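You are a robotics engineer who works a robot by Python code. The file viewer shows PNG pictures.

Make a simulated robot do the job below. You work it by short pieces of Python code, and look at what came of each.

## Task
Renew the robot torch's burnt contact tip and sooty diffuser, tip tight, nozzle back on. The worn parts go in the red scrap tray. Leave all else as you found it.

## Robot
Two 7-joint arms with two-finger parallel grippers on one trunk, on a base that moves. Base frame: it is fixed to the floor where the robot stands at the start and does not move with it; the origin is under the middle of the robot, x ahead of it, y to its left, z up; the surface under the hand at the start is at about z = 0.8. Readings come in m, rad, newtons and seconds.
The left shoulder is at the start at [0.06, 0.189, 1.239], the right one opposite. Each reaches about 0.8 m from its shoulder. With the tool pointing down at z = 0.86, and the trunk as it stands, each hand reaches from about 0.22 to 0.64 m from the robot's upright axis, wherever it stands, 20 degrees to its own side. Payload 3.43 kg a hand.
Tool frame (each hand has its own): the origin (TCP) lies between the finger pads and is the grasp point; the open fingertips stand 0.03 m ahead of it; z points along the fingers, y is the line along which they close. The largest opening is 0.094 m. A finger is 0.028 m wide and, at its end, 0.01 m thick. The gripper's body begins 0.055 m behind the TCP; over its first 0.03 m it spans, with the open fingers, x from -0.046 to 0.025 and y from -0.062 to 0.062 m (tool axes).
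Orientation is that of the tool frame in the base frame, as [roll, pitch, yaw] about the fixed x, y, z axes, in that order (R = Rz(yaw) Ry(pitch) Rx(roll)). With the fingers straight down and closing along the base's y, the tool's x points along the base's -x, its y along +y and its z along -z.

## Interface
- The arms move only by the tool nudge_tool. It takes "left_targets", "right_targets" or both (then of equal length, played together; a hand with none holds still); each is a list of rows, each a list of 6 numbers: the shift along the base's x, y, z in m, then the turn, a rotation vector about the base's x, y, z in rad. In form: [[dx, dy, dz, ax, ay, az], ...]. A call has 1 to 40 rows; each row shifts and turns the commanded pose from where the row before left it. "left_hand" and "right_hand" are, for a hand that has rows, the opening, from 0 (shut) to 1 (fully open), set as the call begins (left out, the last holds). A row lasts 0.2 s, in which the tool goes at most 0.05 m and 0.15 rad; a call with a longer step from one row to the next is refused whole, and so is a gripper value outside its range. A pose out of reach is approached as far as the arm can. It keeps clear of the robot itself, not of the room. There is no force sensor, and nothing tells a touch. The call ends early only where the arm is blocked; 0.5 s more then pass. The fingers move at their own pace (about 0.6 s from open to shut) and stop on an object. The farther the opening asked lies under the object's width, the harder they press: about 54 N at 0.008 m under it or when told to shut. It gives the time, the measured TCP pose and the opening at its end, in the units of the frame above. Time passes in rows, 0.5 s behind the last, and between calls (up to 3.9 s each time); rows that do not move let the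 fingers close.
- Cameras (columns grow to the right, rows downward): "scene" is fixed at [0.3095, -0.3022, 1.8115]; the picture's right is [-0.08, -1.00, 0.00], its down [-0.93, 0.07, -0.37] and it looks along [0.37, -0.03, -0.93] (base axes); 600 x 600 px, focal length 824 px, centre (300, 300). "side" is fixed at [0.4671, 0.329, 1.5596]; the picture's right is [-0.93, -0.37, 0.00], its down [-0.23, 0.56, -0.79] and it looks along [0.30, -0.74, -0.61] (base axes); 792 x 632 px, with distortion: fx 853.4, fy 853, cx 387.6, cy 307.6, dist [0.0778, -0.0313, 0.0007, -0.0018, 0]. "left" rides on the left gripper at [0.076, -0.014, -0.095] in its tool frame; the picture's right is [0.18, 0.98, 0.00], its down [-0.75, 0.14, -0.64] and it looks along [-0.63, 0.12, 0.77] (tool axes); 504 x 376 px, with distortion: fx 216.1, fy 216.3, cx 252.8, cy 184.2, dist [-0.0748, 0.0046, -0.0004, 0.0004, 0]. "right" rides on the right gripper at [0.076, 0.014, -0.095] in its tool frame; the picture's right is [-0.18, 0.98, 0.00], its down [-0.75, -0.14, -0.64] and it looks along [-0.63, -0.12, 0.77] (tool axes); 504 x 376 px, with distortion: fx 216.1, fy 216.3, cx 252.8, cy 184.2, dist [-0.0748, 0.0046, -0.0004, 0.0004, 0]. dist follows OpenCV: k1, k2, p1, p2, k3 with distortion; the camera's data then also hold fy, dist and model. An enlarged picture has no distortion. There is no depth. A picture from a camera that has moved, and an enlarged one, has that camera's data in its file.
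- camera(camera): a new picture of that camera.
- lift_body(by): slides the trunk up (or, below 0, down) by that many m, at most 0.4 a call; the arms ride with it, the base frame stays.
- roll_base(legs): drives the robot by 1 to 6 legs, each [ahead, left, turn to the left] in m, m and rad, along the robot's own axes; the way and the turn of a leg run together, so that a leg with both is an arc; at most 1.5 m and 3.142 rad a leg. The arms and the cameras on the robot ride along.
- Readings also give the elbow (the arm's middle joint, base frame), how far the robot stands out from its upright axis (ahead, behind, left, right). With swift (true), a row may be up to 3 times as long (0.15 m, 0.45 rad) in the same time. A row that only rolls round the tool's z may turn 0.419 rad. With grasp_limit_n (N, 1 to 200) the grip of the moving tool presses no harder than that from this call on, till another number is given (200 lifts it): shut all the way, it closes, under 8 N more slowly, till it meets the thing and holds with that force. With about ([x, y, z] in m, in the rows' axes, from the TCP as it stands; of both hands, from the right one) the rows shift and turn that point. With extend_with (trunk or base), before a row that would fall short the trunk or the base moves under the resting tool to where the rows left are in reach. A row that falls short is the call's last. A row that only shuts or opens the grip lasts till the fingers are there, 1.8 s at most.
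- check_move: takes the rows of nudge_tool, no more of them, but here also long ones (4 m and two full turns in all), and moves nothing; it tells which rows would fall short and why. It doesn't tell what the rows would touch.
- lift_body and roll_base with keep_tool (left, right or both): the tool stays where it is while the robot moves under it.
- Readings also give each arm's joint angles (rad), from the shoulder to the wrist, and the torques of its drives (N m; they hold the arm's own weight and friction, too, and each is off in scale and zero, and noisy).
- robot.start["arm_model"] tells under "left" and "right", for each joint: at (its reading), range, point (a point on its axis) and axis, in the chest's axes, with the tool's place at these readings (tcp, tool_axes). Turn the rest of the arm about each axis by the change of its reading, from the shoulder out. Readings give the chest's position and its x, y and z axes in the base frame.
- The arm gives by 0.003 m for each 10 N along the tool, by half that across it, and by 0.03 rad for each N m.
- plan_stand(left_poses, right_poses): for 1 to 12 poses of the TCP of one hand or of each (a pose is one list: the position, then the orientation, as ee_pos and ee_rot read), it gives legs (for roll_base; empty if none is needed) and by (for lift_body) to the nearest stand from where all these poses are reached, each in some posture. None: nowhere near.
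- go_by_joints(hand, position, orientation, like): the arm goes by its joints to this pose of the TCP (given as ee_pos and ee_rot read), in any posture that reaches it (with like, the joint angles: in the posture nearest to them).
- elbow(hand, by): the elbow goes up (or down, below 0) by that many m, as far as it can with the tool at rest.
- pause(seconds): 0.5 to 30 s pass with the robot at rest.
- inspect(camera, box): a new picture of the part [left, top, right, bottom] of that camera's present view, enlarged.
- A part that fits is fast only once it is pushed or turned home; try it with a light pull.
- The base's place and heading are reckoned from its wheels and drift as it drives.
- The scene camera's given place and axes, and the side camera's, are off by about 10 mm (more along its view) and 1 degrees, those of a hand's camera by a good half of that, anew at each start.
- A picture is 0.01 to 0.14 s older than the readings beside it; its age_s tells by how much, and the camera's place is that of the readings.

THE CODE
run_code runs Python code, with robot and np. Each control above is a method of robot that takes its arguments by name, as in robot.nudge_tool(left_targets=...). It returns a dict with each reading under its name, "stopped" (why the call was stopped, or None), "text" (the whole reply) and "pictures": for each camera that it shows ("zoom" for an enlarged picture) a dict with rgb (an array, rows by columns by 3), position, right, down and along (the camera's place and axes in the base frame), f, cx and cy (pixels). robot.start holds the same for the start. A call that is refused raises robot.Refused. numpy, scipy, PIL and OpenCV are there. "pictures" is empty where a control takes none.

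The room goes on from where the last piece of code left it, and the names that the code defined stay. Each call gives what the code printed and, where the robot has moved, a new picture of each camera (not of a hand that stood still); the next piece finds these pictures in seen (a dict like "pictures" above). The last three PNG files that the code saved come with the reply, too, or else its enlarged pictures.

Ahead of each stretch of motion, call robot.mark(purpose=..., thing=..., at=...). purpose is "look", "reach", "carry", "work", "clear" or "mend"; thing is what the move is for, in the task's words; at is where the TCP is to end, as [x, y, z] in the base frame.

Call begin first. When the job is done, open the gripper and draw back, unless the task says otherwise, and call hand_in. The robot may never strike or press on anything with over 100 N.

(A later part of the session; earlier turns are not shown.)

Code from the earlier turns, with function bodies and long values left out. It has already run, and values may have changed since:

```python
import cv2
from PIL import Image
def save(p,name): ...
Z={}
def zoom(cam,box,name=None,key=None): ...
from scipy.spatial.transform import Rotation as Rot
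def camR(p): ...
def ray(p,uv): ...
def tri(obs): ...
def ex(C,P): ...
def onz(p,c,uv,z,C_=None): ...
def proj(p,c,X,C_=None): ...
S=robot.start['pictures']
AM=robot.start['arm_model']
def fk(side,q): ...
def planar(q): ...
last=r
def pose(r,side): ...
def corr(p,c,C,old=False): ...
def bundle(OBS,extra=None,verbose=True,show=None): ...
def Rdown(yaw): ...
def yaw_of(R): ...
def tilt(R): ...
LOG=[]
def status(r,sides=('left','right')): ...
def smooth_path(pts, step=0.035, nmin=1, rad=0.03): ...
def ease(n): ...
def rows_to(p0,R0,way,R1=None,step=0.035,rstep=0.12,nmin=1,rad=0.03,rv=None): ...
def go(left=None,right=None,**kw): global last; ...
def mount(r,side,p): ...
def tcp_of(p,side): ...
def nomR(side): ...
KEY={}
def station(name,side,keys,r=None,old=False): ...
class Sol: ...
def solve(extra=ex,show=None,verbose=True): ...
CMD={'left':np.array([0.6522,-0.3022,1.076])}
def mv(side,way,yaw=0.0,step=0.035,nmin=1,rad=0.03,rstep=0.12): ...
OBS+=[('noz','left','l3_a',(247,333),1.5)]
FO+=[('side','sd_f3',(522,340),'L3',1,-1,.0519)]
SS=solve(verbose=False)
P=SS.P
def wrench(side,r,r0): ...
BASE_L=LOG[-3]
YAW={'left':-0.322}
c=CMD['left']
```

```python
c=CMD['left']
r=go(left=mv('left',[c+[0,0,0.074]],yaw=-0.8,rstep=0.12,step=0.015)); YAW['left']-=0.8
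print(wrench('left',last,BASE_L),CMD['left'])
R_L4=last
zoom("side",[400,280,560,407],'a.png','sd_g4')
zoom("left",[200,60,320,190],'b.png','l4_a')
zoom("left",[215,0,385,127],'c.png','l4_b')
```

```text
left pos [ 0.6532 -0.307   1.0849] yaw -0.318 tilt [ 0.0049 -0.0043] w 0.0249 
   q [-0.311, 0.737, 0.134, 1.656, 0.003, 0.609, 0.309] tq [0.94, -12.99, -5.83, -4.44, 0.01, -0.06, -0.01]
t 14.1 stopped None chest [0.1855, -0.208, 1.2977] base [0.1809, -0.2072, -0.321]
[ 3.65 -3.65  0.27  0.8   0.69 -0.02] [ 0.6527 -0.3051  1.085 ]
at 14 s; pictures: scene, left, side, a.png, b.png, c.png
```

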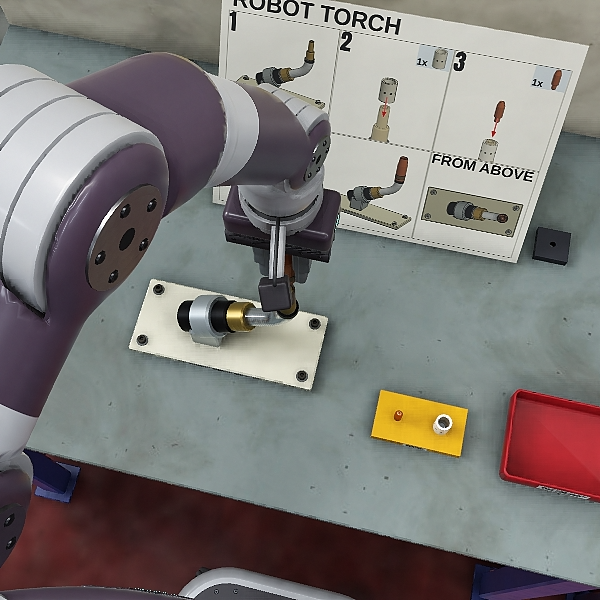

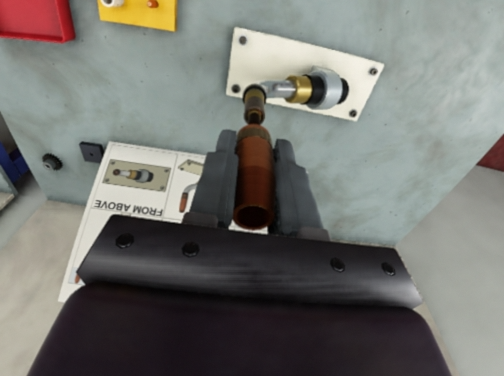

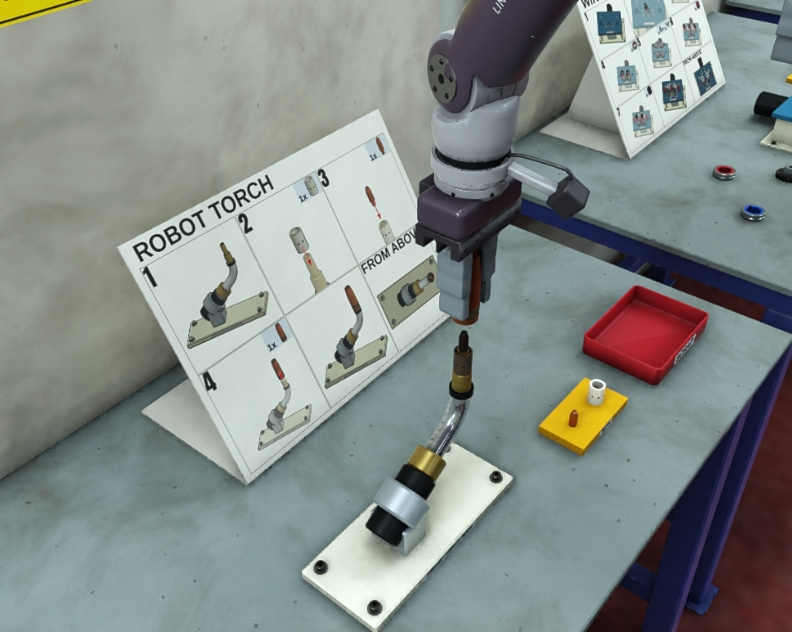

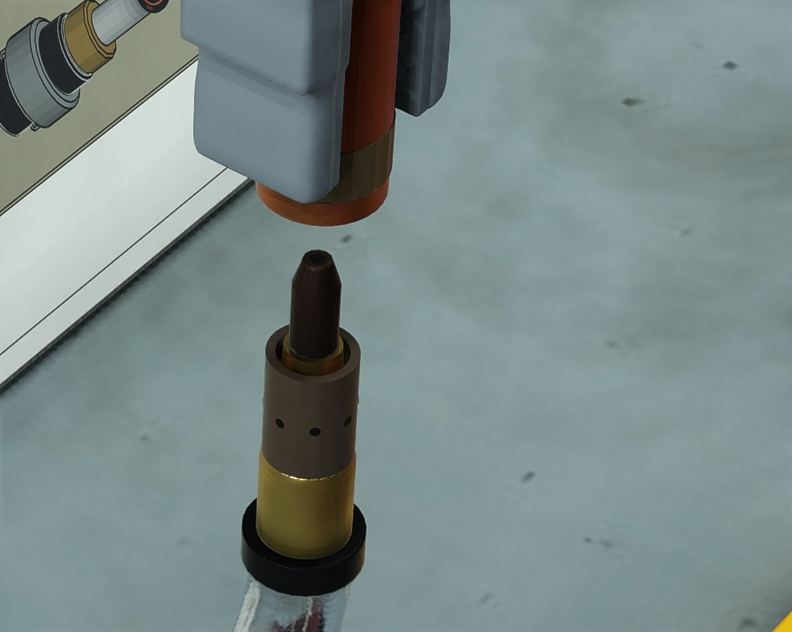

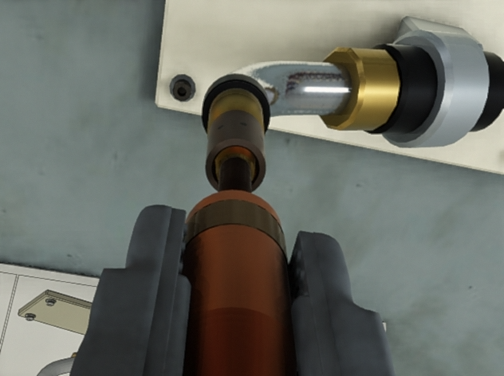

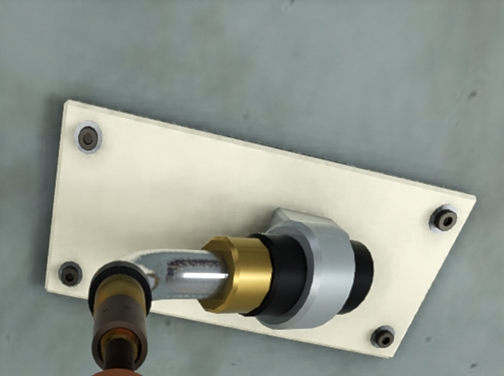

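```python
NOZ_OUT=CMD['left'].copy()
station('L4','left',['l4_a','l4_b'],R_L4)
OBS+=[('bBR','left','l4_b',(87,139)),('bTR','left','l4_b',(69,275)),('bBL','left','l4_b',(448,219)),('bTL','left','l4_b',(385,339)),('otip','side','sd_g4',(318,259))]
SS=solve(show=['noz','otip','tip','dif','yTL','bTL']); P=SS.P
pr=np.array([l['right_ee_pos'] for l in LOG]); print(pr.mean(0).round(4),pr.std(0).round(4), np.mean([yaw_of(pose(l,'right')[1]) for l in LOG]), np.mean([tilt(pose(l,'right')[1]) for l in LOG],0))
def pj(p,cam,X):
    pos,R=cam; v=(np.atleast_2d(X)-pos)@R
    if 'dist' in p:
        K=np.array([[p['f'],0,p['cx']],[0,p.get('fy',p['f']),p['cy']],[0,0,1]])
        return cv2.projectPoints(v.reshape(-1,1,3),np.zeros(3),np.zeros(3),K,np.array(p['dist']))[0].reshape(-1,2)
    return np.c_[p['cx']+p['f']*v[:,0]/v[:,2],p['cy']+p['f']*v[:,1]/v[:,2]]
def handcam(side,p,R): m=SS.mt[side]; return (p+R@m[0],R@m[1])
AX=P['otip'][:2].copy()
for y in(-0.12,-0.05,0.0):
    print(y,pj(S['left'],handcam('left',np.array([0.51,-0.095,0.99]),Rdown(y)),[[*AX,z] for z in(0.95,1.0,1.03,1.06)]).round(0).tolist())
# heights on the torch from the side view
for z in np.arange(1.022,0.94,-0.004): print(round(z,3),pj(Z['sd_g4'],SS.cam['side'],[*AX,z]).round(1),end='; ')
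```

```text
scene [-9.5  1.3 -1. ] [ 0.17 -0.6  -0.21] sd [2.2 2.2 2.7]
side [ 5.8  2.2 -1.9] [-0.4  -1.12  0.51] sd [2.  1.7 2.2]
left [-0.5  0.7 -3.6] [-0.41 -0.04 -0.22] sd [0.4 0.5 1. ]
right [ 2.3 -1.9 -4.6] [-0.21  0.    0.45] sd [2.  2.  1.9]
odo [ 4.2 -2.9  0. ] [ 0.    0.   -0.87] sd [1.5 1.7 0.1]
finger [-0.7   1.06  0.01]
L0 [ 0.4212 -0.0106  1.1837] d [ 0.6 -0.2  0.  -1.3  0.7  0.3] tilt [-0.002   0.0004]
R0 [ 0.3764 -0.4624  1.1426] d [-0.5  0.1  0.   1.2 -0.2  0.5] tilt [-0.0013  0.0029]
L1 [ 0.5743 -0.3443  1.243 ] d [ 0.2 -0.8  0.5 -0.5 -3.2  0.4] tilt [-0.0007  0.0037]
R1 [ 0.4    -0.7604  1.1989] d [ 0.9 -0.2 -0.1 -1.9  0.2 -2.2] tilt [-0.0028  0.004 ]
L2 [ 0.6518 -0.3023  1.0767] d [-0.6  0.2  0.7  0.5  0.7  0.3] tilt [-0.0008 -0.0006]
L3 [ 0.6533 -0.3053  0.9942] d [-0.2 -0.2 -0.4  0.1 -0.1  0. ] tilt [-0. -0.]
L4 [ 0.6533 -0.3059  1.0843] d [ 0.2  0.5 -0.5  0.3 -0.3 -0.9] tilt [ 0.0046 -0.0041]
bTL [ 0.7452 -0.1395  0.817 ] [1.1 0.8 1.5]
dif [ 0.5313 -0.482   0.8365] [0.9 1.  1.4]
noz [ 0.6523 -0.3052  1.0242] [0.5 0.5 0.9]
otip [ 0.6524 -0.3051  1.0217] [0.5 0.6 0.9]
tip [ 0.5482 -0.4306  0.8324] [0.9 0.9 1.4]
yTL [ 0.5851 -0.4139  0.8104] [0.9 0.8 1.5]
rms 0.7898948517096438
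  big ('noz', 'left', 'l0_a', (189, 313)) [2.5 0. ]
  big ('bTR', 'left', 'l0_a', (276, 217)) [-2.4  1.3]
  big ('bTL', 'left', 'l2_b', (371, 292)) [2.2 1.1]
[ 0.3975 -0.7579  1.2022] [0.0008 0.0006 0.0003] -0.31759265358979333 [0.00018507 0.00056301]
-0.12 [[69.0, 241.0], [42.0, 281.0], [23.0, 310.0], [2.0, 343.0]]
-0.05 [[55.0, 233.0], [25.0, 273.0], [4.0, 302.0], [-18.0, 336.0]]
0.0 [[45.0, 226.0], [13.0, 266.0], [-9.0, 296.0], [-34.0, 330.0]]
1.022 [[317.4 257.2]]; 1.018 [[316.7 272.7]]; 1.014 [[316.  288.1]]; 1.01 [[315.3 303.4]]; 1.006 [[314.5 318.6]]; 1.002 [[313.8 333.8]]; 0.998 [[313.1 348.8]]; 0.994 [[312.4 363.8]]; 0.99 [[311.7 378.6]]; 0.986 [[311.  393.4]]; 0.982 [[310.4 408.1]]; 0.978 [[309.7 422.7]]; 0.974 [[309.  437.3]]; 0.97 [[308.3 451.7]]; 0.966 [[307.6 466.1]]; 0.962 [[307.  480.4]]; 0.958 [[306.3 494.6]]; 0.954 [[305.7 508.7]]; 0.95 [[305.  522.8]]; 0.946 [[304.3 536.8]]; 0.942 [[303.7 550.7]];
at 14 s; pictures: none, as the robot has not moved
```

```python
CMD['right']=np.array([0.3975,-0.7579,1.2022]); YAW['right']=-0.3176
c=CMD['left']
sv=dict(CMD)
rl=mv('left',[[0.56,-0.17,1.085],[0.51,-0.095,1.0]],yaw=-0.12-YAW['left'],rad=0.06)
rr=mv('right',[[AX[0],AX[1]-0.03,1.11],[AX[0],AX[1],1.068]],yaw=-2.68-YAW['right'],rstep=0.15,rad=0.05)
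print(len(rl),len(rr))
n=max(len(rl),len(rr))
ck=robot.check_move(left_targets=np.vstack([rl,np.zeros((n-len(rl),6))]).tolist(),right_targets=rr.tolist())['text']; print(ck)
if 'every row' in ck:
    robot.mark(purpose="reach",thing="burnt contact tip (left hand keeps the nozzle aside)",at=[float(AX[0]),float(AX[1]),1.033])
    r=go(left=rl,right=rr,right_hand=0.32); YAW['left']=-0.12; YAW['right']=-2.68
    R_R2=last
    zoom("right",[190,90,320,187],'a.png','r2_a')
    zoom("side",[400,290,532,395],'b.png','sd_r2')
    zoom("left",[0,220,110,330],'c.png','l5_a')
else: CMD.update(sv)
```

```text
11 20
every row is in reach
left pos [ 0.5111 -0.0937  0.9991] yaw -0.124 tilt [-0.0033 -0.0022] w 0.0249 
   q [0.093, 0.527, 0.599, 2.232, -0.012, -0.216, 0.115] tq [1.18, -8.75, -3.05, 1.43, 0.06, -0.07, 0.1]
right pos [ 0.6507 -0.3044  1.0712] yaw -2.686 tilt [-0.0002 -0.0019] w 0.0298 
   q [-0.534, 0.826, 0.255, 1.333, -0.007, 0.726, 2.902] tq [-1.08, -14.29, -8.94, -3.23, -0.13, 0.18, 0.0]
t 19.2 stopped None chest [0.1864, -0.2064, 1.3027] base [0.1809, -0.2072, -0.32]
at 19 s; pictures: scene, right, left, side, a.png, b.png, c.png
```

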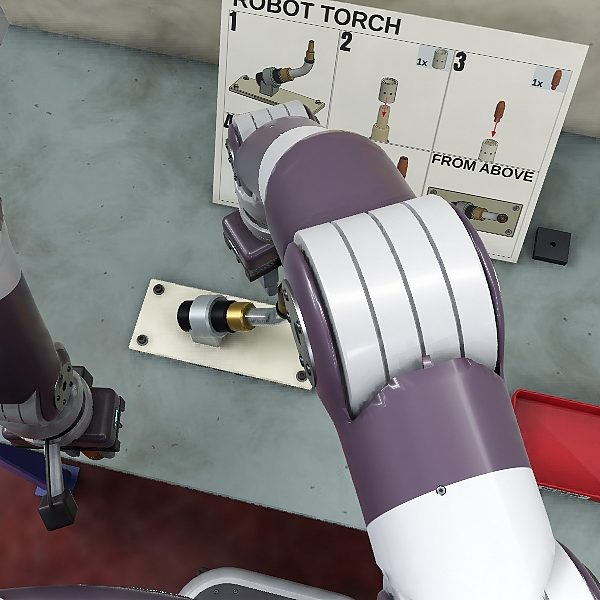

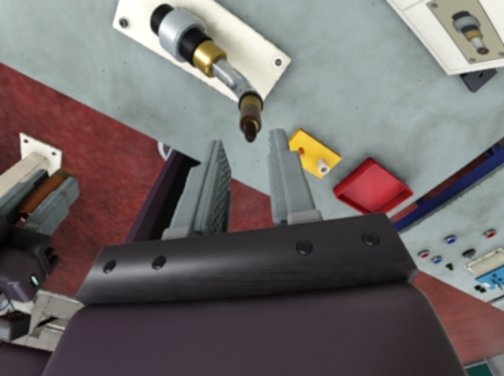

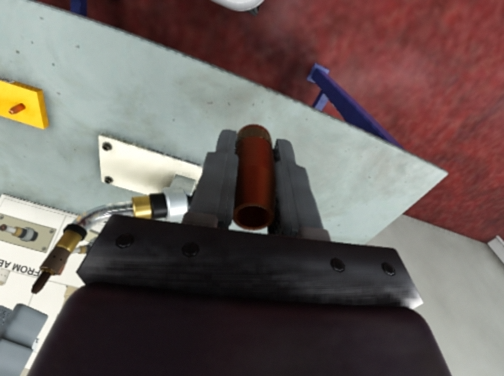

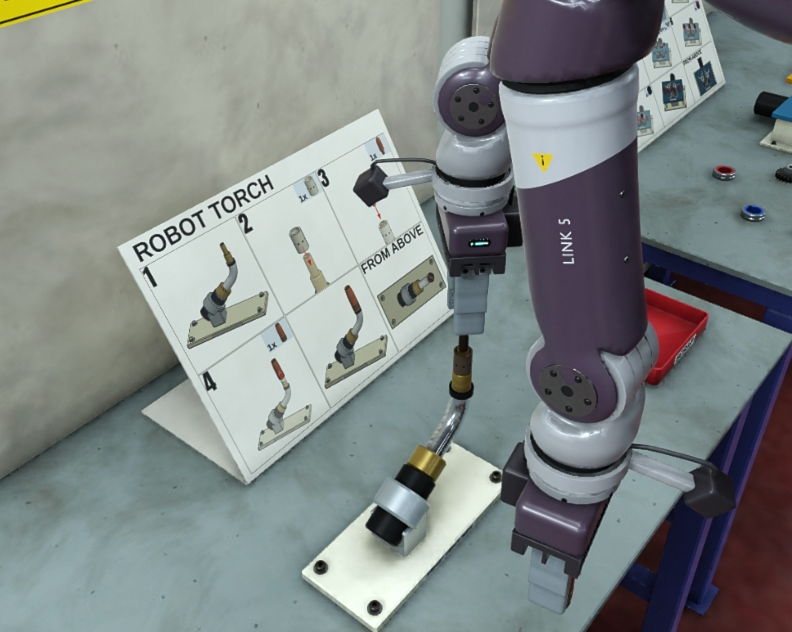

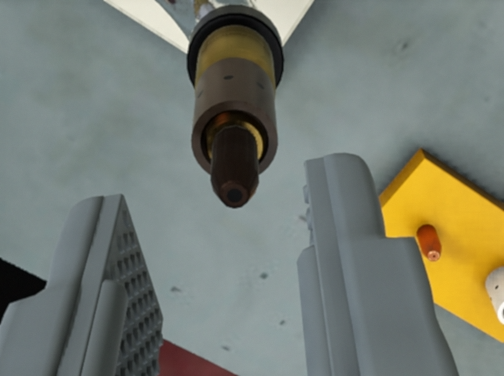

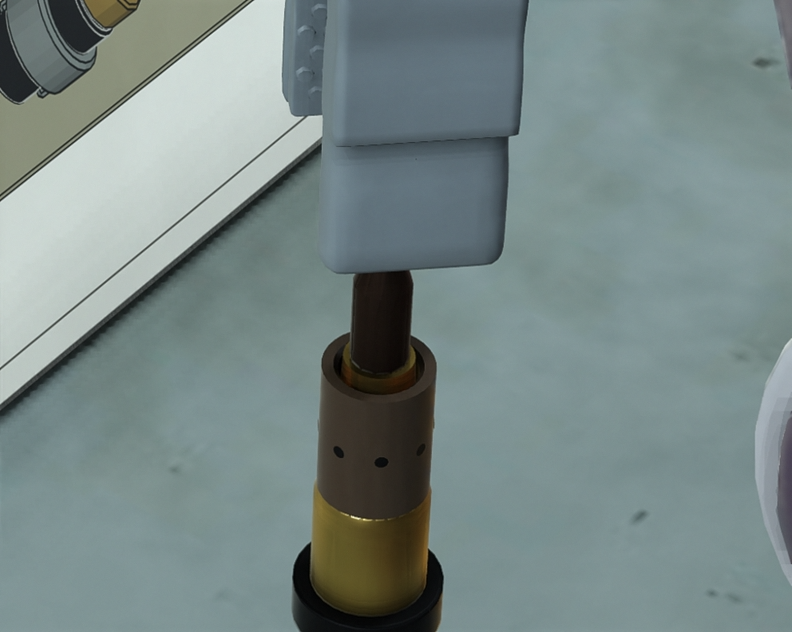

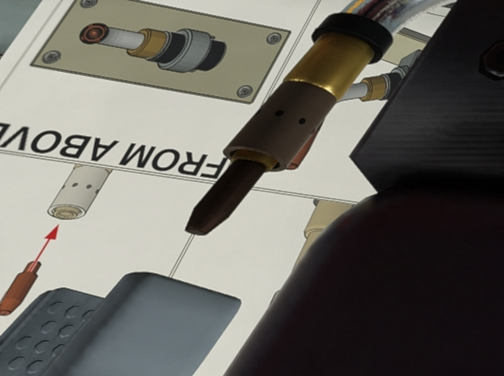

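```python
print(tcp_of(Z['r2_a'],'right')[0].round(4),tilt(tcp_of(Z['r2_a'],'right')[1]).round(4),tcp_of(Z['l5_a'],'left')[0].round(4))
zoom("right",[110,0,300,142],'a.png','r2_b')
zoom("right",[270,110,370,185],'b.png','r2_c')
zoom("left",[0,60,130,200],'c.png','l5_b')
```

```text
[ 0.6531 -0.306   1.0698] [ 0.0026 -0.0032] [ 0.5101 -0.0958  0.9986]
at 19 s; pictures: a.png, b.png, c.png
```

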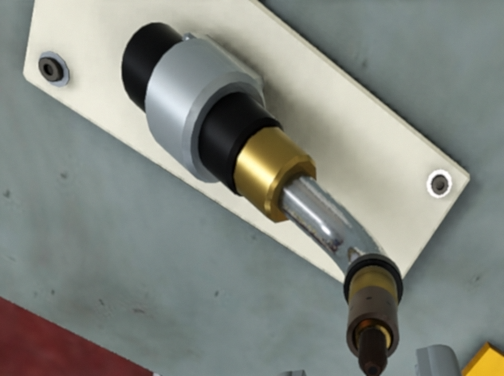

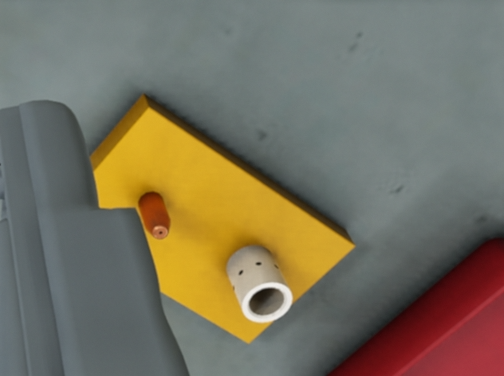

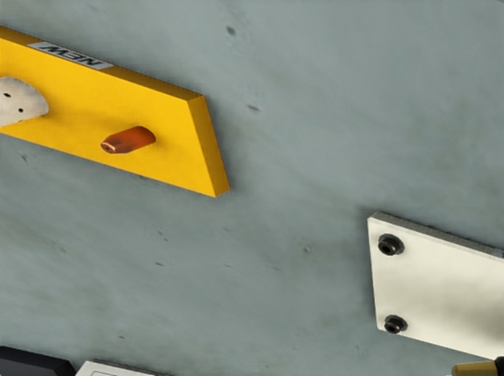

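```python
station('R2','right',['r2_a','r2_b','r2_c'],R_R2); station('L5','left',['l5_a','l5_b'],R_R2)
OBS+=[('otip','right','r2_a',(235,195.5)),('bTL','right','r2_b',(48,69)),('bTR','right','r2_b',(440,186)),
('yTL','right','r2_c',(140,108)),('yTR','right','r2_c',(355,246)),('yBR','right','r2_c',(249,344)),('tip','right','r2_c',(161,233)),('dif','right','r2_c',(267,303)),
('tip','left','l5_b',(107,148)),('yBL','left','l5_b',(188,101)),('yTL','left','l5_b',(215,197)),('bBR','left','l5_b',(386,246)),('bTR','left','l5_b',(392,326)),('otip','left','l5_a',(195,232))]
FO+=[('right','r2_a',(122,193),'R2',1,-1,.0298),('right','r2_a',(163,320),'R2',-1,-1,.0298),('right','r2_a',(305,159),'R2',1,1,.0298),
     ('side','sd_r2',(415,269),'R2',0,-1,.0298+0.018)]
SS=solve(show=['noz','otip','tip','dif','yTL','bTL']); P=SS.P
print('old tip minus TCP',((P['otip']-SS.T['R2'][0])*1000).round(1))
def overlay(key,cam,lines,name,scale=1.5):
    im=cv2.resize(Z[key]['rgb'],None,fx=scale,fy=scale,interpolation=cv2.INTER_CUBIC).copy()
    for L,col in lines:
        uv=(pj(Z[key],cam,np.array(L))+0.0)*scale
        cv2.polylines(im,[np.round(uv*8).astype(np.int32)],False,col,1,cv2.LINE_AA,3)
    Image.fromarray(im).save(name)
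def circ(c,r,R=np.eye(3)): a=np.linspace(0,2*np.pi,49); return np.array(c)+np.c_[r*np.cos(a),r*np.sin(a),0*a]@R.T
def fingers(T,w,th=0.009):
    p,R=T; out=[]
    for s in(-1,1):
        y0=s*(w/2+SS.f[1]); y1=y0+s*th; x=0.014+SS.f[0]
        out.append(([p+R@v for v in np.array([[x,y0,0.01],[x,y0,.03],[-x,y0,.03],[-x,y0,.01]])],(0,255,0)))
        out.append(([p+R@v for v in np.array([[x,y1,0.01],[x,y1,.03],[-x,y1,.03],[-x,y1,.01]])],(0,200,255)))
    out.append(([p+R@[0,0,0.0],p+R@[0,0,0.09]],(255,0,255)))
    return out
def torch():
    a=P['otip']; return [(circ(a-[0,0,dz],r),(255,255,0)) for dz,r in[(0,.003),(.022,.005),(.022,.0063),(.0245,.0096),(.0505,.0096)]]
Ls=fingers(SS.T['R2'],.0298)+torch()
overlay('r2_a',SS.cam['R2'],Ls,'a.png'); overlay('sd_r2',SS.cam['side'],Ls,'b.png',1); overlay('l5_a',SS.cam['L5'],Ls,'c.png')
```

```text
scene [ -2.2 -16.6  -2.8] [-1.42 -0.67  1.1 ] sd [1.9 1.9 1.6]
side [-16.3 -10.7  10.9] [-1.19  1.01 -0.09] sd [1.7 1.4 1.7]
left [-1.5  4.1 -9.5] [ 0.71  0.42 -0.66] sd [0.3 0.5 0.7]
right [  6.    9.4 -18.5] [ 2.06 -1.79  4.22] sd [0.4 0.6 0.9]
odo [  5.4 -14.4   0. ] [0.   0.   1.33] sd [1.  1.1 0.1]
finger [-0.28  2.92  0.57]
L0 [ 0.4147 -0.0148  1.1851] d [  0.5  -1.9   1.3   0.6  -0.8 -20.5] tilt [-0.0006  0.0023]
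R0 [ 0.387  -0.4646  1.142 ] d [-0.9  1.8 -0.6 -5.6  1.8 24.8] tilt [-0.0032 -0.0041]
L1 [ 0.5811 -0.3455  1.2439] d [ 7.  -2.1  1.3  2.7  3.5  5.8] tilt [-0.0075  0.0069]
R1 [ 0.3993 -0.7628  1.1951] d [  0.2  -2.6  -3.9 -21.9   7.1  37.8] tilt [-0.0096 -0.0162]
L2 [ 0.6519 -0.3015  1.0772] d [-0.5  1.   1.2  0.9  1.1 12.2] tilt [-0.0012 -0.0002]
L3 [ 0.6513 -0.3048  0.9936] d [-2.2  0.4 -1.  -1.5 -0.4  0.5] tilt [ 0.0003 -0.0016]
L4 [ 0.6534 -0.3048  1.0854] d [ 0.2  1.6  0.6 -0.3 -0.4 10.9] tilt [ 0.0047 -0.0047]
R2 [ 0.651  -0.3046  1.0721] d [ -0.8   0.6   1.6 -17.   -9.4 -50.1] tilt [ 0.01   -0.0199]
L5 [ 0.5104 -0.096   0.9967] d [-0.2 -1.2 -2.1 -3.4  1.3 -0.4] tilt [-0.0036 -0.0067]
bTL [ 0.7282 -0.1347  0.8238] [0.7 0.6 1. ]
dif [ 0.5262 -0.4793  0.8452] [0.5 0.5 1. ]
noz [ 0.6505 -0.3044  1.0257] [0.4 0.4 0.8]
otip [ 0.6513 -0.3057  1.0221] [0.4 0.4 0.8]
tip [ 0.5431 -0.4286  0.8398] [0.5 0.5 1. ]
yTL [ 0.5791 -0.4116  0.8183] [0.5 0.5 1. ]
rms 5.67066985825027
  big ('bTL', 'scene', 'sc_plate', (103, 187)) [-3.6 11.6]
  big ('bBL', 'scene', 'sc_plate', (60, 324)) [-1.1  2.3]
  big ('bTR', 'scene', 'sc_plate', (533, 281)) [  7.6 -13.1]
  big ('bBR', 'scene', 'sc_plate', (496, 424)) [ 2.8 -2.8]
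  big ('bTL', 'side', 'sd_plate', (126, 431)) [9.3 4.1]
  big ('bBL', 'side', 'sd_plate', (289, 550)) [-2.6 -0.8]
  big ('bBR', 'side', 'sd_plate', (656, 161)) [-2.4 -0.5]
  big ('yTL', 'scene', 'sc_new', (65, 88)) [-0.5 -2.1]
  big ('yTR', 'scene', 'sc_new', (588, 206)) [-0.2  3.3]
  big ('yBR', 'scene', 'sc_new', (542, 488)) [-4.3  2.7]
  big ('dif', 'scene', 'sc_new', (445, 284)) [-2.7  1.5]
  big ('yTL', 'side', 'sd_new', (134, 379)) [-3.3 -3.6]
  big ('yTR', 'side', 'sd_new', (397, 100)) [ 3.7 -0.3]
  big ('yBR', 'side', 'sd_new', (643, 217)) [2.1 4.1]
  big ('yBL', 'side', 'sd_new', (387, 513)) [-2.5  1.9]
  big ('dif', 'side', 'sd_new', (469, 141)) [ 2.7 -0.1]
  big ('noz', 'side', 'sd_noz', (392, 99)) [ 0.2 -3.5]
  big ('otip', 'scene', 'sc_noz', (335, 186)) [ 3.9 -1.3]
  big ('blk', 'scene', 'sc0', (552, 244)) [2.3 0.6]
  big ('yTR', 'right', 'r0_a', (286, 159)) [-0.3  2.1]
  big ('blk', 'right', 'r0_a', (209, 325)) [8.2 6.3]
  big ('bTR', 'right', 'r0_a', (479, 233)) [-3.4  2. ]
  big ('bBL', 'right', 'r0_b', (440, 171)) [  2.  -10.6]
  big ('yBR', 'left', 'l0_a', (69, 40)) [ 1.5 -3.6]
  big ('dif', 'left', 'l0_a', (86, 88)) [ 0.2 -2. ]
  big ('noz', 'left', 'l0_a', (189, 313)) [3.2 1.6]
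  big ('bBR', 'left', 'l0_a', (280, 175)) [-2.3  1.6]
  big ('bTR', 'left', 'l0_a', (276, 217)) [-5.1  5.5]
  big ('bBL', 'left', 'l0_a', (438, 240)) [-2.1  3.9]
  big ('bTL', 'left', 'l0_a', (423, 273)) [-0.8  2.3]
  big ('blk', 'left', 'l0_a', (52, 234)) [ 0.8 -8.6]
  big ('bTR', 'left', 'l1_a', (79, 209)) [-3.4  5.7]
  big ('bTL', 'left', 'l1_a', (376, 265)) [ 3.5 -5.7]
  big ('noz', 'left', 'l1_a', (166, 305)) [-3.1 -1.5]
  big ('yBR', 'left', 'l1_b', (91, 85)) [ 2.5 -1.5]
  big ('yBR', 'right', 'r1_a', (56, 124)) [-0.6  8.2]
  big ('yBL', 'right', 'r1_a', (243, 83)) [-2.7 -1.1]
  big ('yTR', 'right', 'r1_a', (37, 227)) [3.3 4.5]
  big ('dif', 'right', 'r1_a', (115, 174)) [1.8 3.6]
  big ('bBR', 'right', 'r1_a', (386, 149)) [ -1.2 -11.1]
  big ('bTR', 'right', 'r1_a', (329, 266)) [-1.5 -3.5]
  big ('bTR', 'left', 'l2_a', (167, 53)) [-4.1  8.6]
  big ('bTL', 'left', 'l2_b', (371, 292)) [ 7.1 -7.1]
  big ('noz', 'left', 'l3_a', (247, 333), 1.5) [ 1.1 -2.3]
  big ('bTR', 'left', 'l4_b', (69, 275)) [-3.   8.4]
  big ('bBL', 'left', 'l4_b', (448, 219)) [-2.1  1. ]
  big ('bTL', 'left', 'l4_b', (385, 339)) [ 5.2 -8.7]
  big ('otip', 'side', 'sd_g4', (318, 259)) [-2.3 -2.4]
  big ('otip', 'right', 'r2_a', (235, 195.5)) [-4.7  4.5]
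  big ('bTL', 'right', 'r2_b', (48, 69)) [ 22.1 -36.7]
  big ('bTR', 'right', 'r2_b', (440, 186)) [-32.8  31.8]
  big ('yTL', 'right', 'r2_c', (140, 108)) [-4.  11.6]
  big ('yTR', 'right', 'r2_c', (355, 246)) [ 0.8 -9.5]
  big ('yBR', 'right', 'r2_c', (249, 344)) [12.4 -2.6]
  big ('tip', 'right', 'r2_c', (161, 233)) [1.4 5. ]
  big ('dif', 'right', 'r2_c', (267, 303)) [ 6.6 -3.9]
  big ('yBL', 'left', 'l5_b', (188, 101)) [-2.2 -2.2]
  big ('bBR', 'left', 'l5_b', (386, 246)) [0.6 2.8]
  big ('bTR', 'left', 'l5_b', (392, 326)) [0.6 6.5]
  big ('otip', 'left', 'l5_a', (195, 232)) [ 1.1 -4.2]
  big ('side', 'sd_f1', (438, 324), 'L1', -1, -1, 0.094) [2.3 0.7]
  big ('side', 'sd_f1', (575, 366), 'L1', 1, -1, 0.094) [1.2 2.5]
  big ('left', 'l1_f', (378, 158), 'L1', -1, 1, 0.094) [-0.5  3.2]
  big ('left', 'l2_a', (93, 313), 'L2', -1, -1, 0.0519) [-2.5  0.4]
  big ('left', 'l2_a', (367, 355), 'L2', -1, 1, 0.0519) [1.7 2.9]
  big ('side', 'sd_f3', (522, 340), 'L3', 1, -1, 0.0519) [-0.1  3.2]
  big ('right', 'r2_a', (122, 193), 'R2', 1, -1, 0.0298) [0.6 6.1]
  big ('right', 'r2_a', (163, 320), 'R2', -1, -1, 0.0298) [ 2.4 -1.5]
  big ('side', 'sd_r2', (415, 269), 'R2', 0, -1, 0.047799999999999995) [-4.9  0.3]
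old tip minus TCP [  0.2  -1.1 -50.1]
at 19 s; pictures: a.png, b.png, c.png
```

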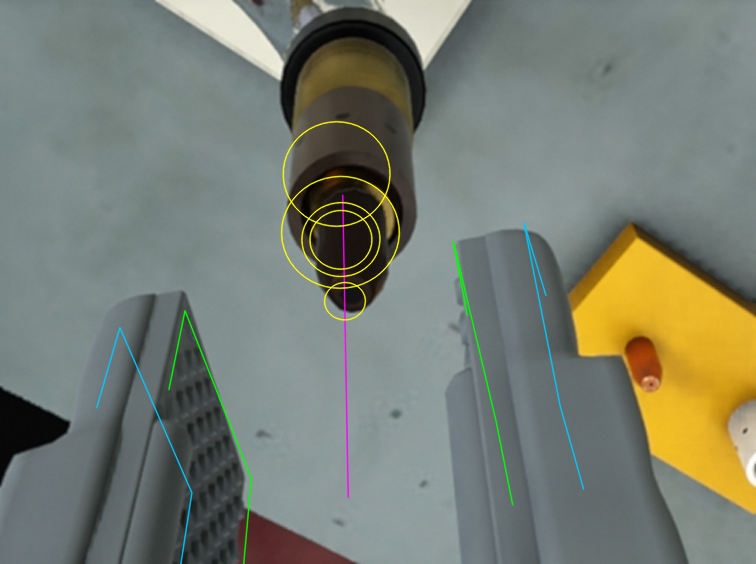

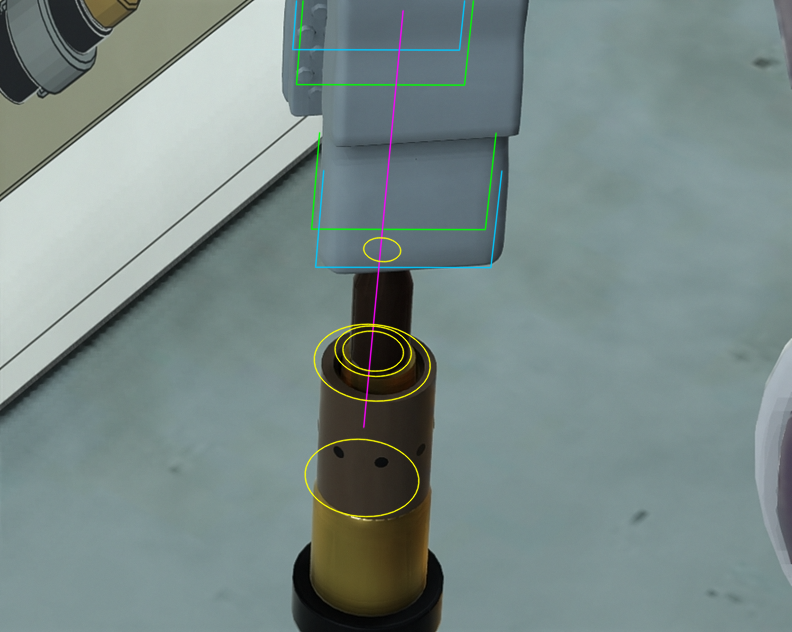

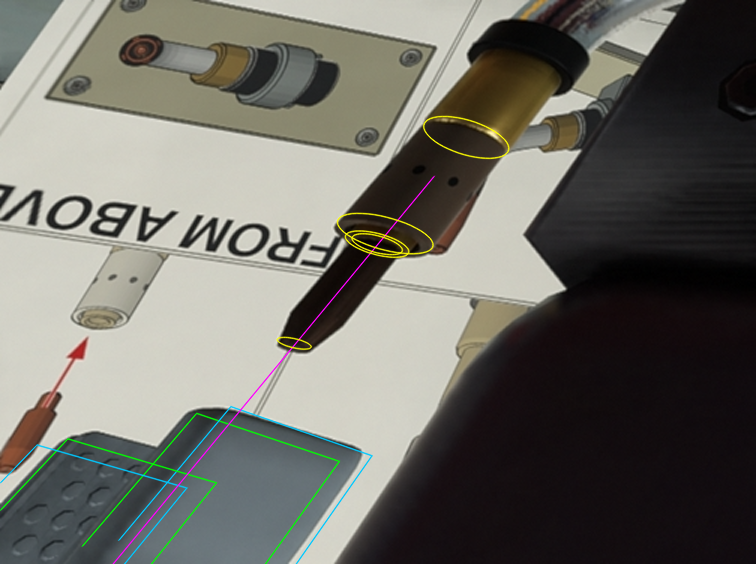

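```python
OBS=[('bBL',)+o[1:] if o[:3]==('bTL','right','r2_b') else o for o in OBS]
SS=solve(show=['noz','otip','tip','dif','yTL','bTL']); P=SS.P
print('old tip minus TCP',((P['otip']-SS.T['R2'][0])*1000).round(1))
Ls=fingers(SS.T['R2'],.0298)+torch()
overlay('r2_a',SS.cam['R2'],Ls,'a.png'); overlay('sd_r2',SS.cam['side'],Ls,'b.png',1); overlay('l5_a',SS.cam['L5'],Ls,'c.png')
```

```text
scene [-10.3  -0.7   0.1] [ 0.07 -0.57 -0.25] sd [1.8 1.9 1.6]
side [ 5.   1.8 -1.5] [-0.43 -1.1   0.42] sd [1.7 1.4 1.7]
left [-0.5  0.7 -3.4] [-0.36 -0.03 -0.28] sd [0.3 0.5 0.7]
right [ 2.7  0.8 -2.5] [ 0.11 -0.01  0.41] sd [0.4 0.5 0.8]
odo [ 3.5 -3.9  0. ] [-0.   -0.   -0.82] sd [1.  1.1 0.1]
finger [-0.59  1.03  0.06]
L0 [ 0.4205 -0.0114  1.1838] d [ 0.8 -0.3  0.1 -1.1  0.8  0.6] tilt [-0.0021  0.0006]
R0 [ 0.3758 -0.4631  1.143 ] d [-0.8  0.1  0.5  1.3 -1.   0.9] tilt [-0.0005  0.0029]
L1 [ 0.5747 -0.3445  1.2431] d [ 0.6 -1.   0.6 -0.8 -2.7  0.9] tilt [-0.0012  0.0035]
R1 [ 0.4    -0.7603  1.1988] d [ 0.9 -0.1 -0.2 -2.2  0.3 -1.6] tilt [-0.003   0.0038]
L2 [ 0.6519 -0.3026  1.0767] d [-0.6 -0.   0.8 -0.1  1.3  0.5] tilt [-0.0014 -0.0011]
L3 [ 0.6533 -0.3056  0.9943] d [-0.2 -0.5 -0.3  0.  -0.1  0.1] tilt [-0.     -0.0001]
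L4 [ 0.6532 -0.3061  1.0842] d [ 0.1  0.3 -0.5 -0.2 -0.2 -0.7] tilt [ 0.0044 -0.0046]
R2 [ 0.6517 -0.3045  1.0698] d [-0.2  0.7 -0.7  0.6 -1.1 -0.3] tilt [ 0.0023 -0.0019]
L5 [ 0.5107 -0.0946  0.9989] d [ 0.1  0.1  0.   0.6 -0.5 -0.5] tilt [-0.0018 -0.0027]
bTL [ 0.7446 -0.14    0.8167] [0.7 0.7 1. ]
dif [ 0.5314 -0.4826  0.8368] [0.6 0.5 1. ]
noz [ 0.6523 -0.3055  1.0241] [0.4 0.4 0.8]
otip [ 0.6524 -0.3054  1.0218] [0.4 0.4 0.8]
tip [ 0.5483 -0.4312  0.8326] [0.5 0.5 1. ]
yTL [ 0.5849 -0.4142  0.8107] [0.5 0.5 1. ]
rms 0.8619469629789647
  big ('noz', 'left', 'l0_a', (189, 313)) [2.5 0.4]
  big ('bTR', 'left', 'l0_a', (276, 217)) [-2.3  1.2]
  big ('bTL', 'left', 'l2_b', (371, 292)) [2.3 1. ]
  big ('yTL', 'right', 'r2_c', (140, 108)) [ 4.3 -0.4]
  big ('bBR', 'left', 'l5_b', (386, 246)) [1.  2.4]
old tip minus TCP [  0.7  -0.9 -48. ]
at 19 s; pictures: a.png, b.png, c.png
```

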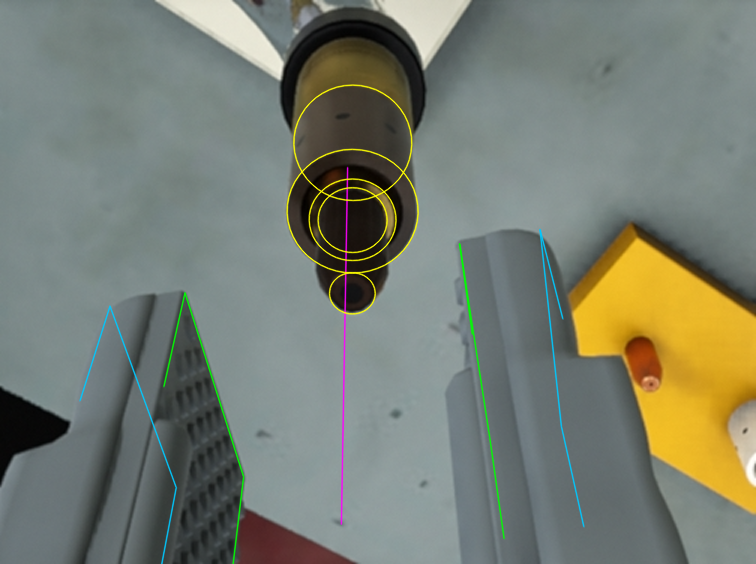

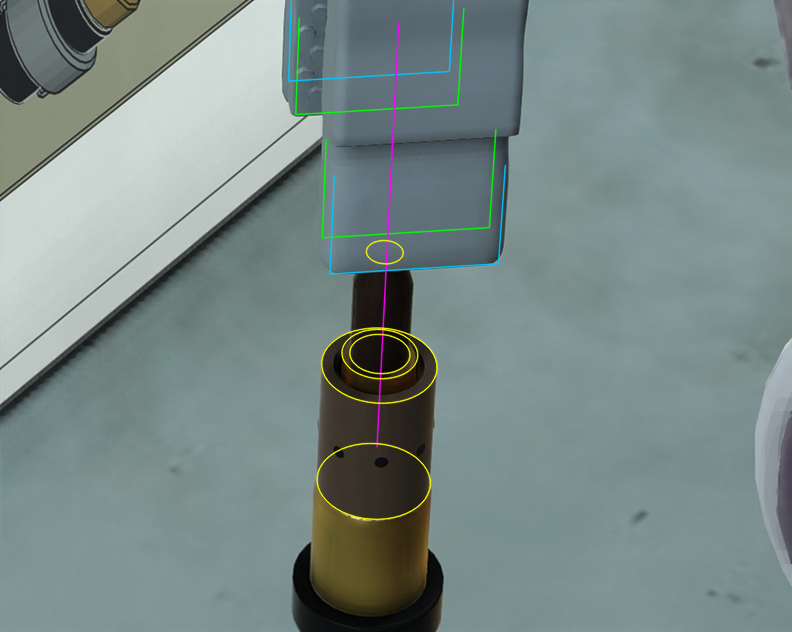

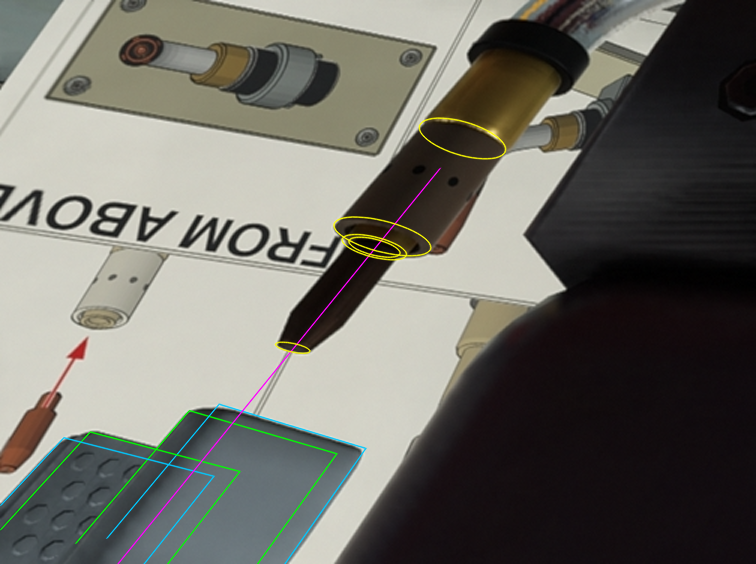

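```python
OBS=[o for o in OBS if o[:3]!=('yTL','right','r2_c')]
CMD['right']=SS.T['R2'][0].copy()
c=CMD['right']
r=go(right=mv('right',[c+[0.0006,-0.0008,-0.012],c+[0.0006,-0.0008,-0.0373]],step=0.014),right_hand=0.32)
R_R3=last
zoom("right",[190,110,320,207],'a.png','r3_a')
zoom("side",[400,310,532,415],'b.png','sd_r3')
zoom("left",[0,230,100,330],'c.png','l6_a')
```

```text
right pos [ 0.6534 -0.3038  1.0305] yaw -2.686 tilt [-0.0011 -0.0023] w 0.0298 
   q [-0.532, 0.909, 0.276, 1.29, -0.007, 0.667, 2.901] tq [-0.94, -15.06, -8.84, -2.9, -0.15, 0.04, 0.04]
t 20.4 stopped None chest [0.1866, -0.2065, 1.3027] base [0.1809, -0.2072, -0.321]
at 20 s; pictures: scene, right, side, a.png, b.png, c.png
```

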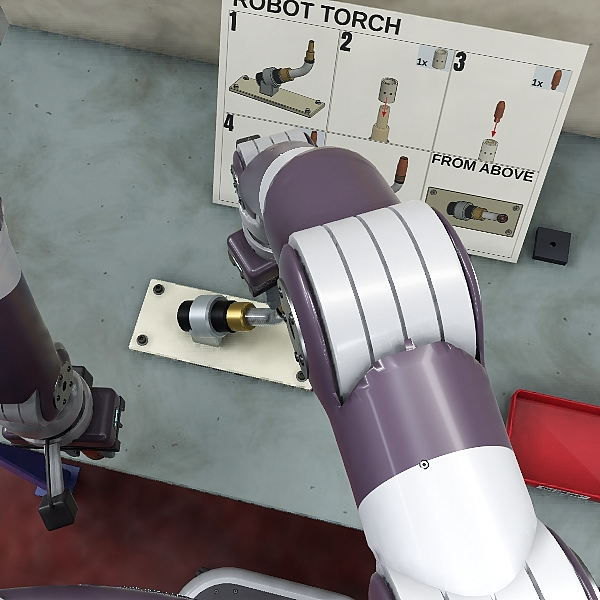

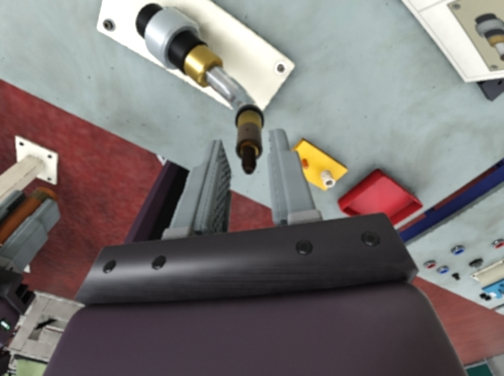

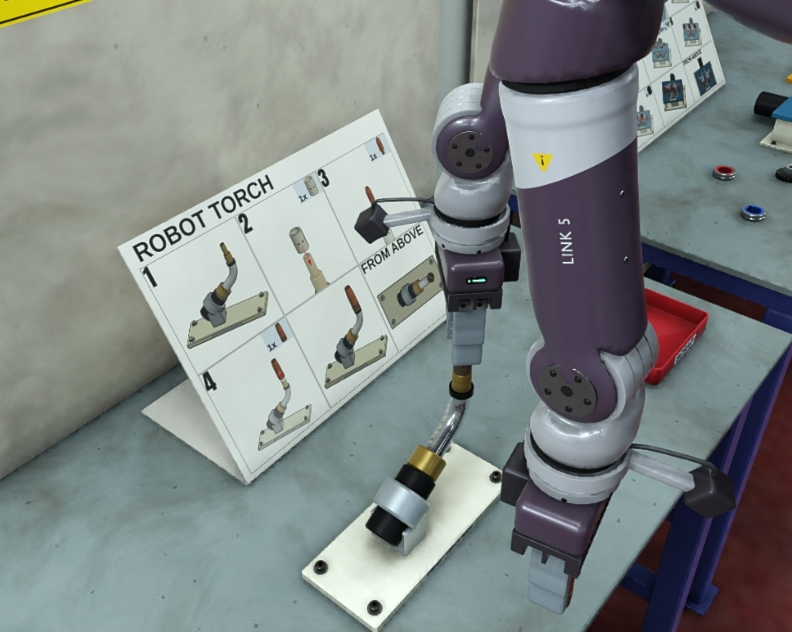

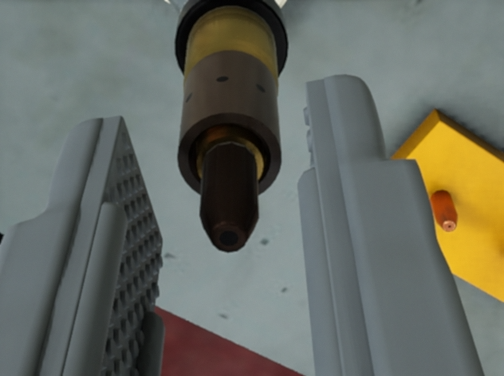

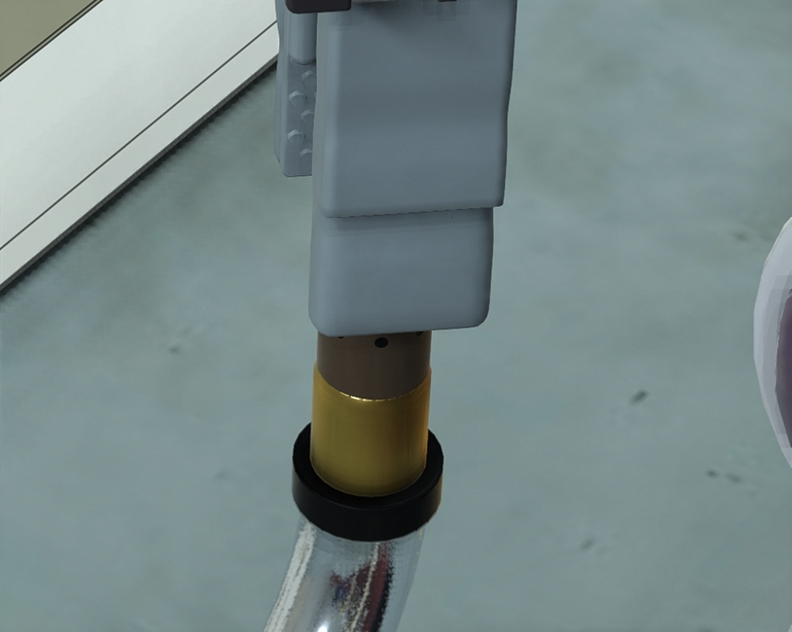

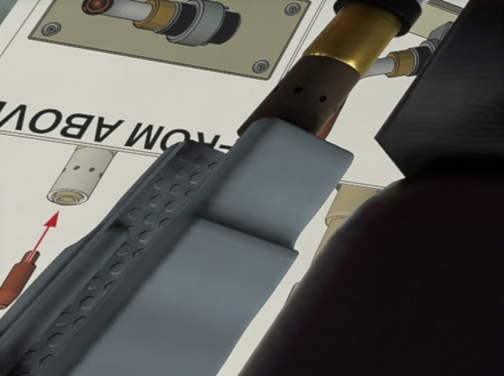

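```python
station('R3','right',['r3_a'],R_R3); KEY['l6_a']='L5'
OBS+=[('otip','right','r3_a',(229,238)),('tip','right','r3_a',(449,226),1.5)]
FO+=[('side','sd_r3',(402,331),'R3',0,-1,.0298+0.018)]
SS=solve(verbose=False); P=SS.P
print(SS.T['R3'][0].round(4),'old tip minus TCP',((P['otip']-SS.T['R3'][0])*1000).round(1))
Ls=fingers(SS.T['R3'],.0298)+torch()
overlay('r3_a',SS.cam['R3'],Ls,'a.png'); overlay('l6_a',SS.cam['L5'],Ls,'c.png')
```

```text
[ 0.6528 -0.3052  1.0303] old tip minus TCP [-0.  -0.2 -8.7]
at 20 s; pictures: a.png, c.png
```

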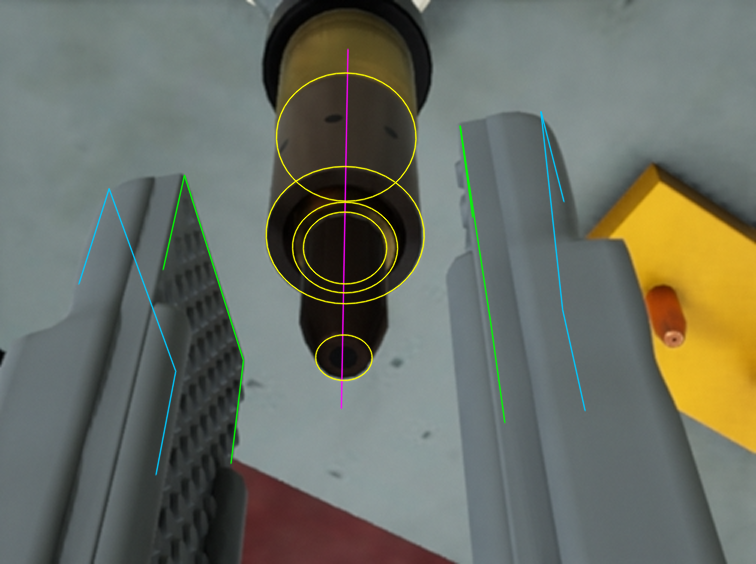

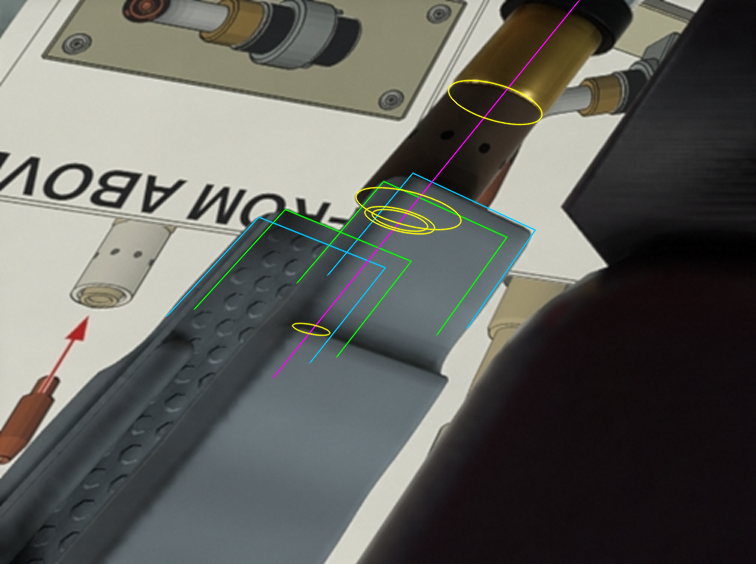

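```python
CMD['right']=np.array([0.6528,-0.3052,1.0305])
c=CMD['right']
r=go(right=mv('right',[c+[0,-0.0002,0.002]]))
robot.mark(purpose="work",thing="burnt contact tip: unscrew it",at=[0.6528,-0.3054,1.034])
BASE_R=last
r=go(right=np.zeros((1,6)),right_hand=0.0)
zoom("right",[190,110,320,207],'a.png','r4_a')
def roll(side,ang,dz=0.0,dxy=(0,0),rate=0.36):
    n=int(np.ceil(abs(ang)/rate)); n=max(n,2)
    w=np.ones(n+1); w[0]=w[-1]=0.5; w/=w.sum()
    rows=np.outer(w,[dxy[0],dxy[1],dz,0,0,ang]); return rows
rows=roll('right',1.5,0.0003)
print(robot.check_move(right_targets=rows.tolist())['text'])
try:
    r=go(right=rows); YAW['right']+=1.5; CMD['right']=CMD['right']+[0,0,0.0003]
except robot.Refused as e: print('refused',e)
print(wrench('right',last,BASE_R))
zoom("right",[190,110,320,207],'b.png','r5_a')
zoom("side",[400,310,532,415],'c.png','sd_r5')
```

```text
right pos [ 0.6527 -0.3058  1.0343] yaw -2.686 tilt [-0.0002 -0.0019] w 0.0298 
   q [-0.531, 0.899, 0.276, 1.297, -0.007, 0.668, 2.899] tq [-0.7, -14.73, -8.97, -2.83, -0.11, 0.11, -0.01]
t 21.0 stopped None chest [0.1864, -0.2065, 1.3027] base [0.1809, -0.2072, -0.321]
right pos [ 0.6531 -0.3055  1.0343] yaw -2.686 tilt [-0.0011 -0.0023] w 0.0082 
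   q [-0.532, 0.902, 0.274, 1.293, -0.007, 0.672, 2.901] tq [-1.24, -15.37, -8.95, -2.95, -0.08, 0.04, 0.04]
t 21.6 stopped None chest [0.1865, -0.2067, 1.3027] base [0.1809, -0.2072, -0.321]
every row is in reach
right pos [ 0.6526 -0.3054  1.0346] yaw -1.18 tilt [-0.0009  0.0007] w 0.0082 
   q [-0.529, 0.894, 0.286, 1.288, -0.002, 0.67, 1.389] tq [-0.18, -14.42, -8.78, -3.48, -0.51, 0.03, 0.03]
t 23.2 stopped None chest [0.1863, -0.2061, 1.3027] base [0.1809, -0.2072, -0.321]
[ 2.68 -0.71 -1.33 -0.49  0.31 -0.04]
at 23 s; pictures: scene, right, side, a.png, b.png, c.png
```

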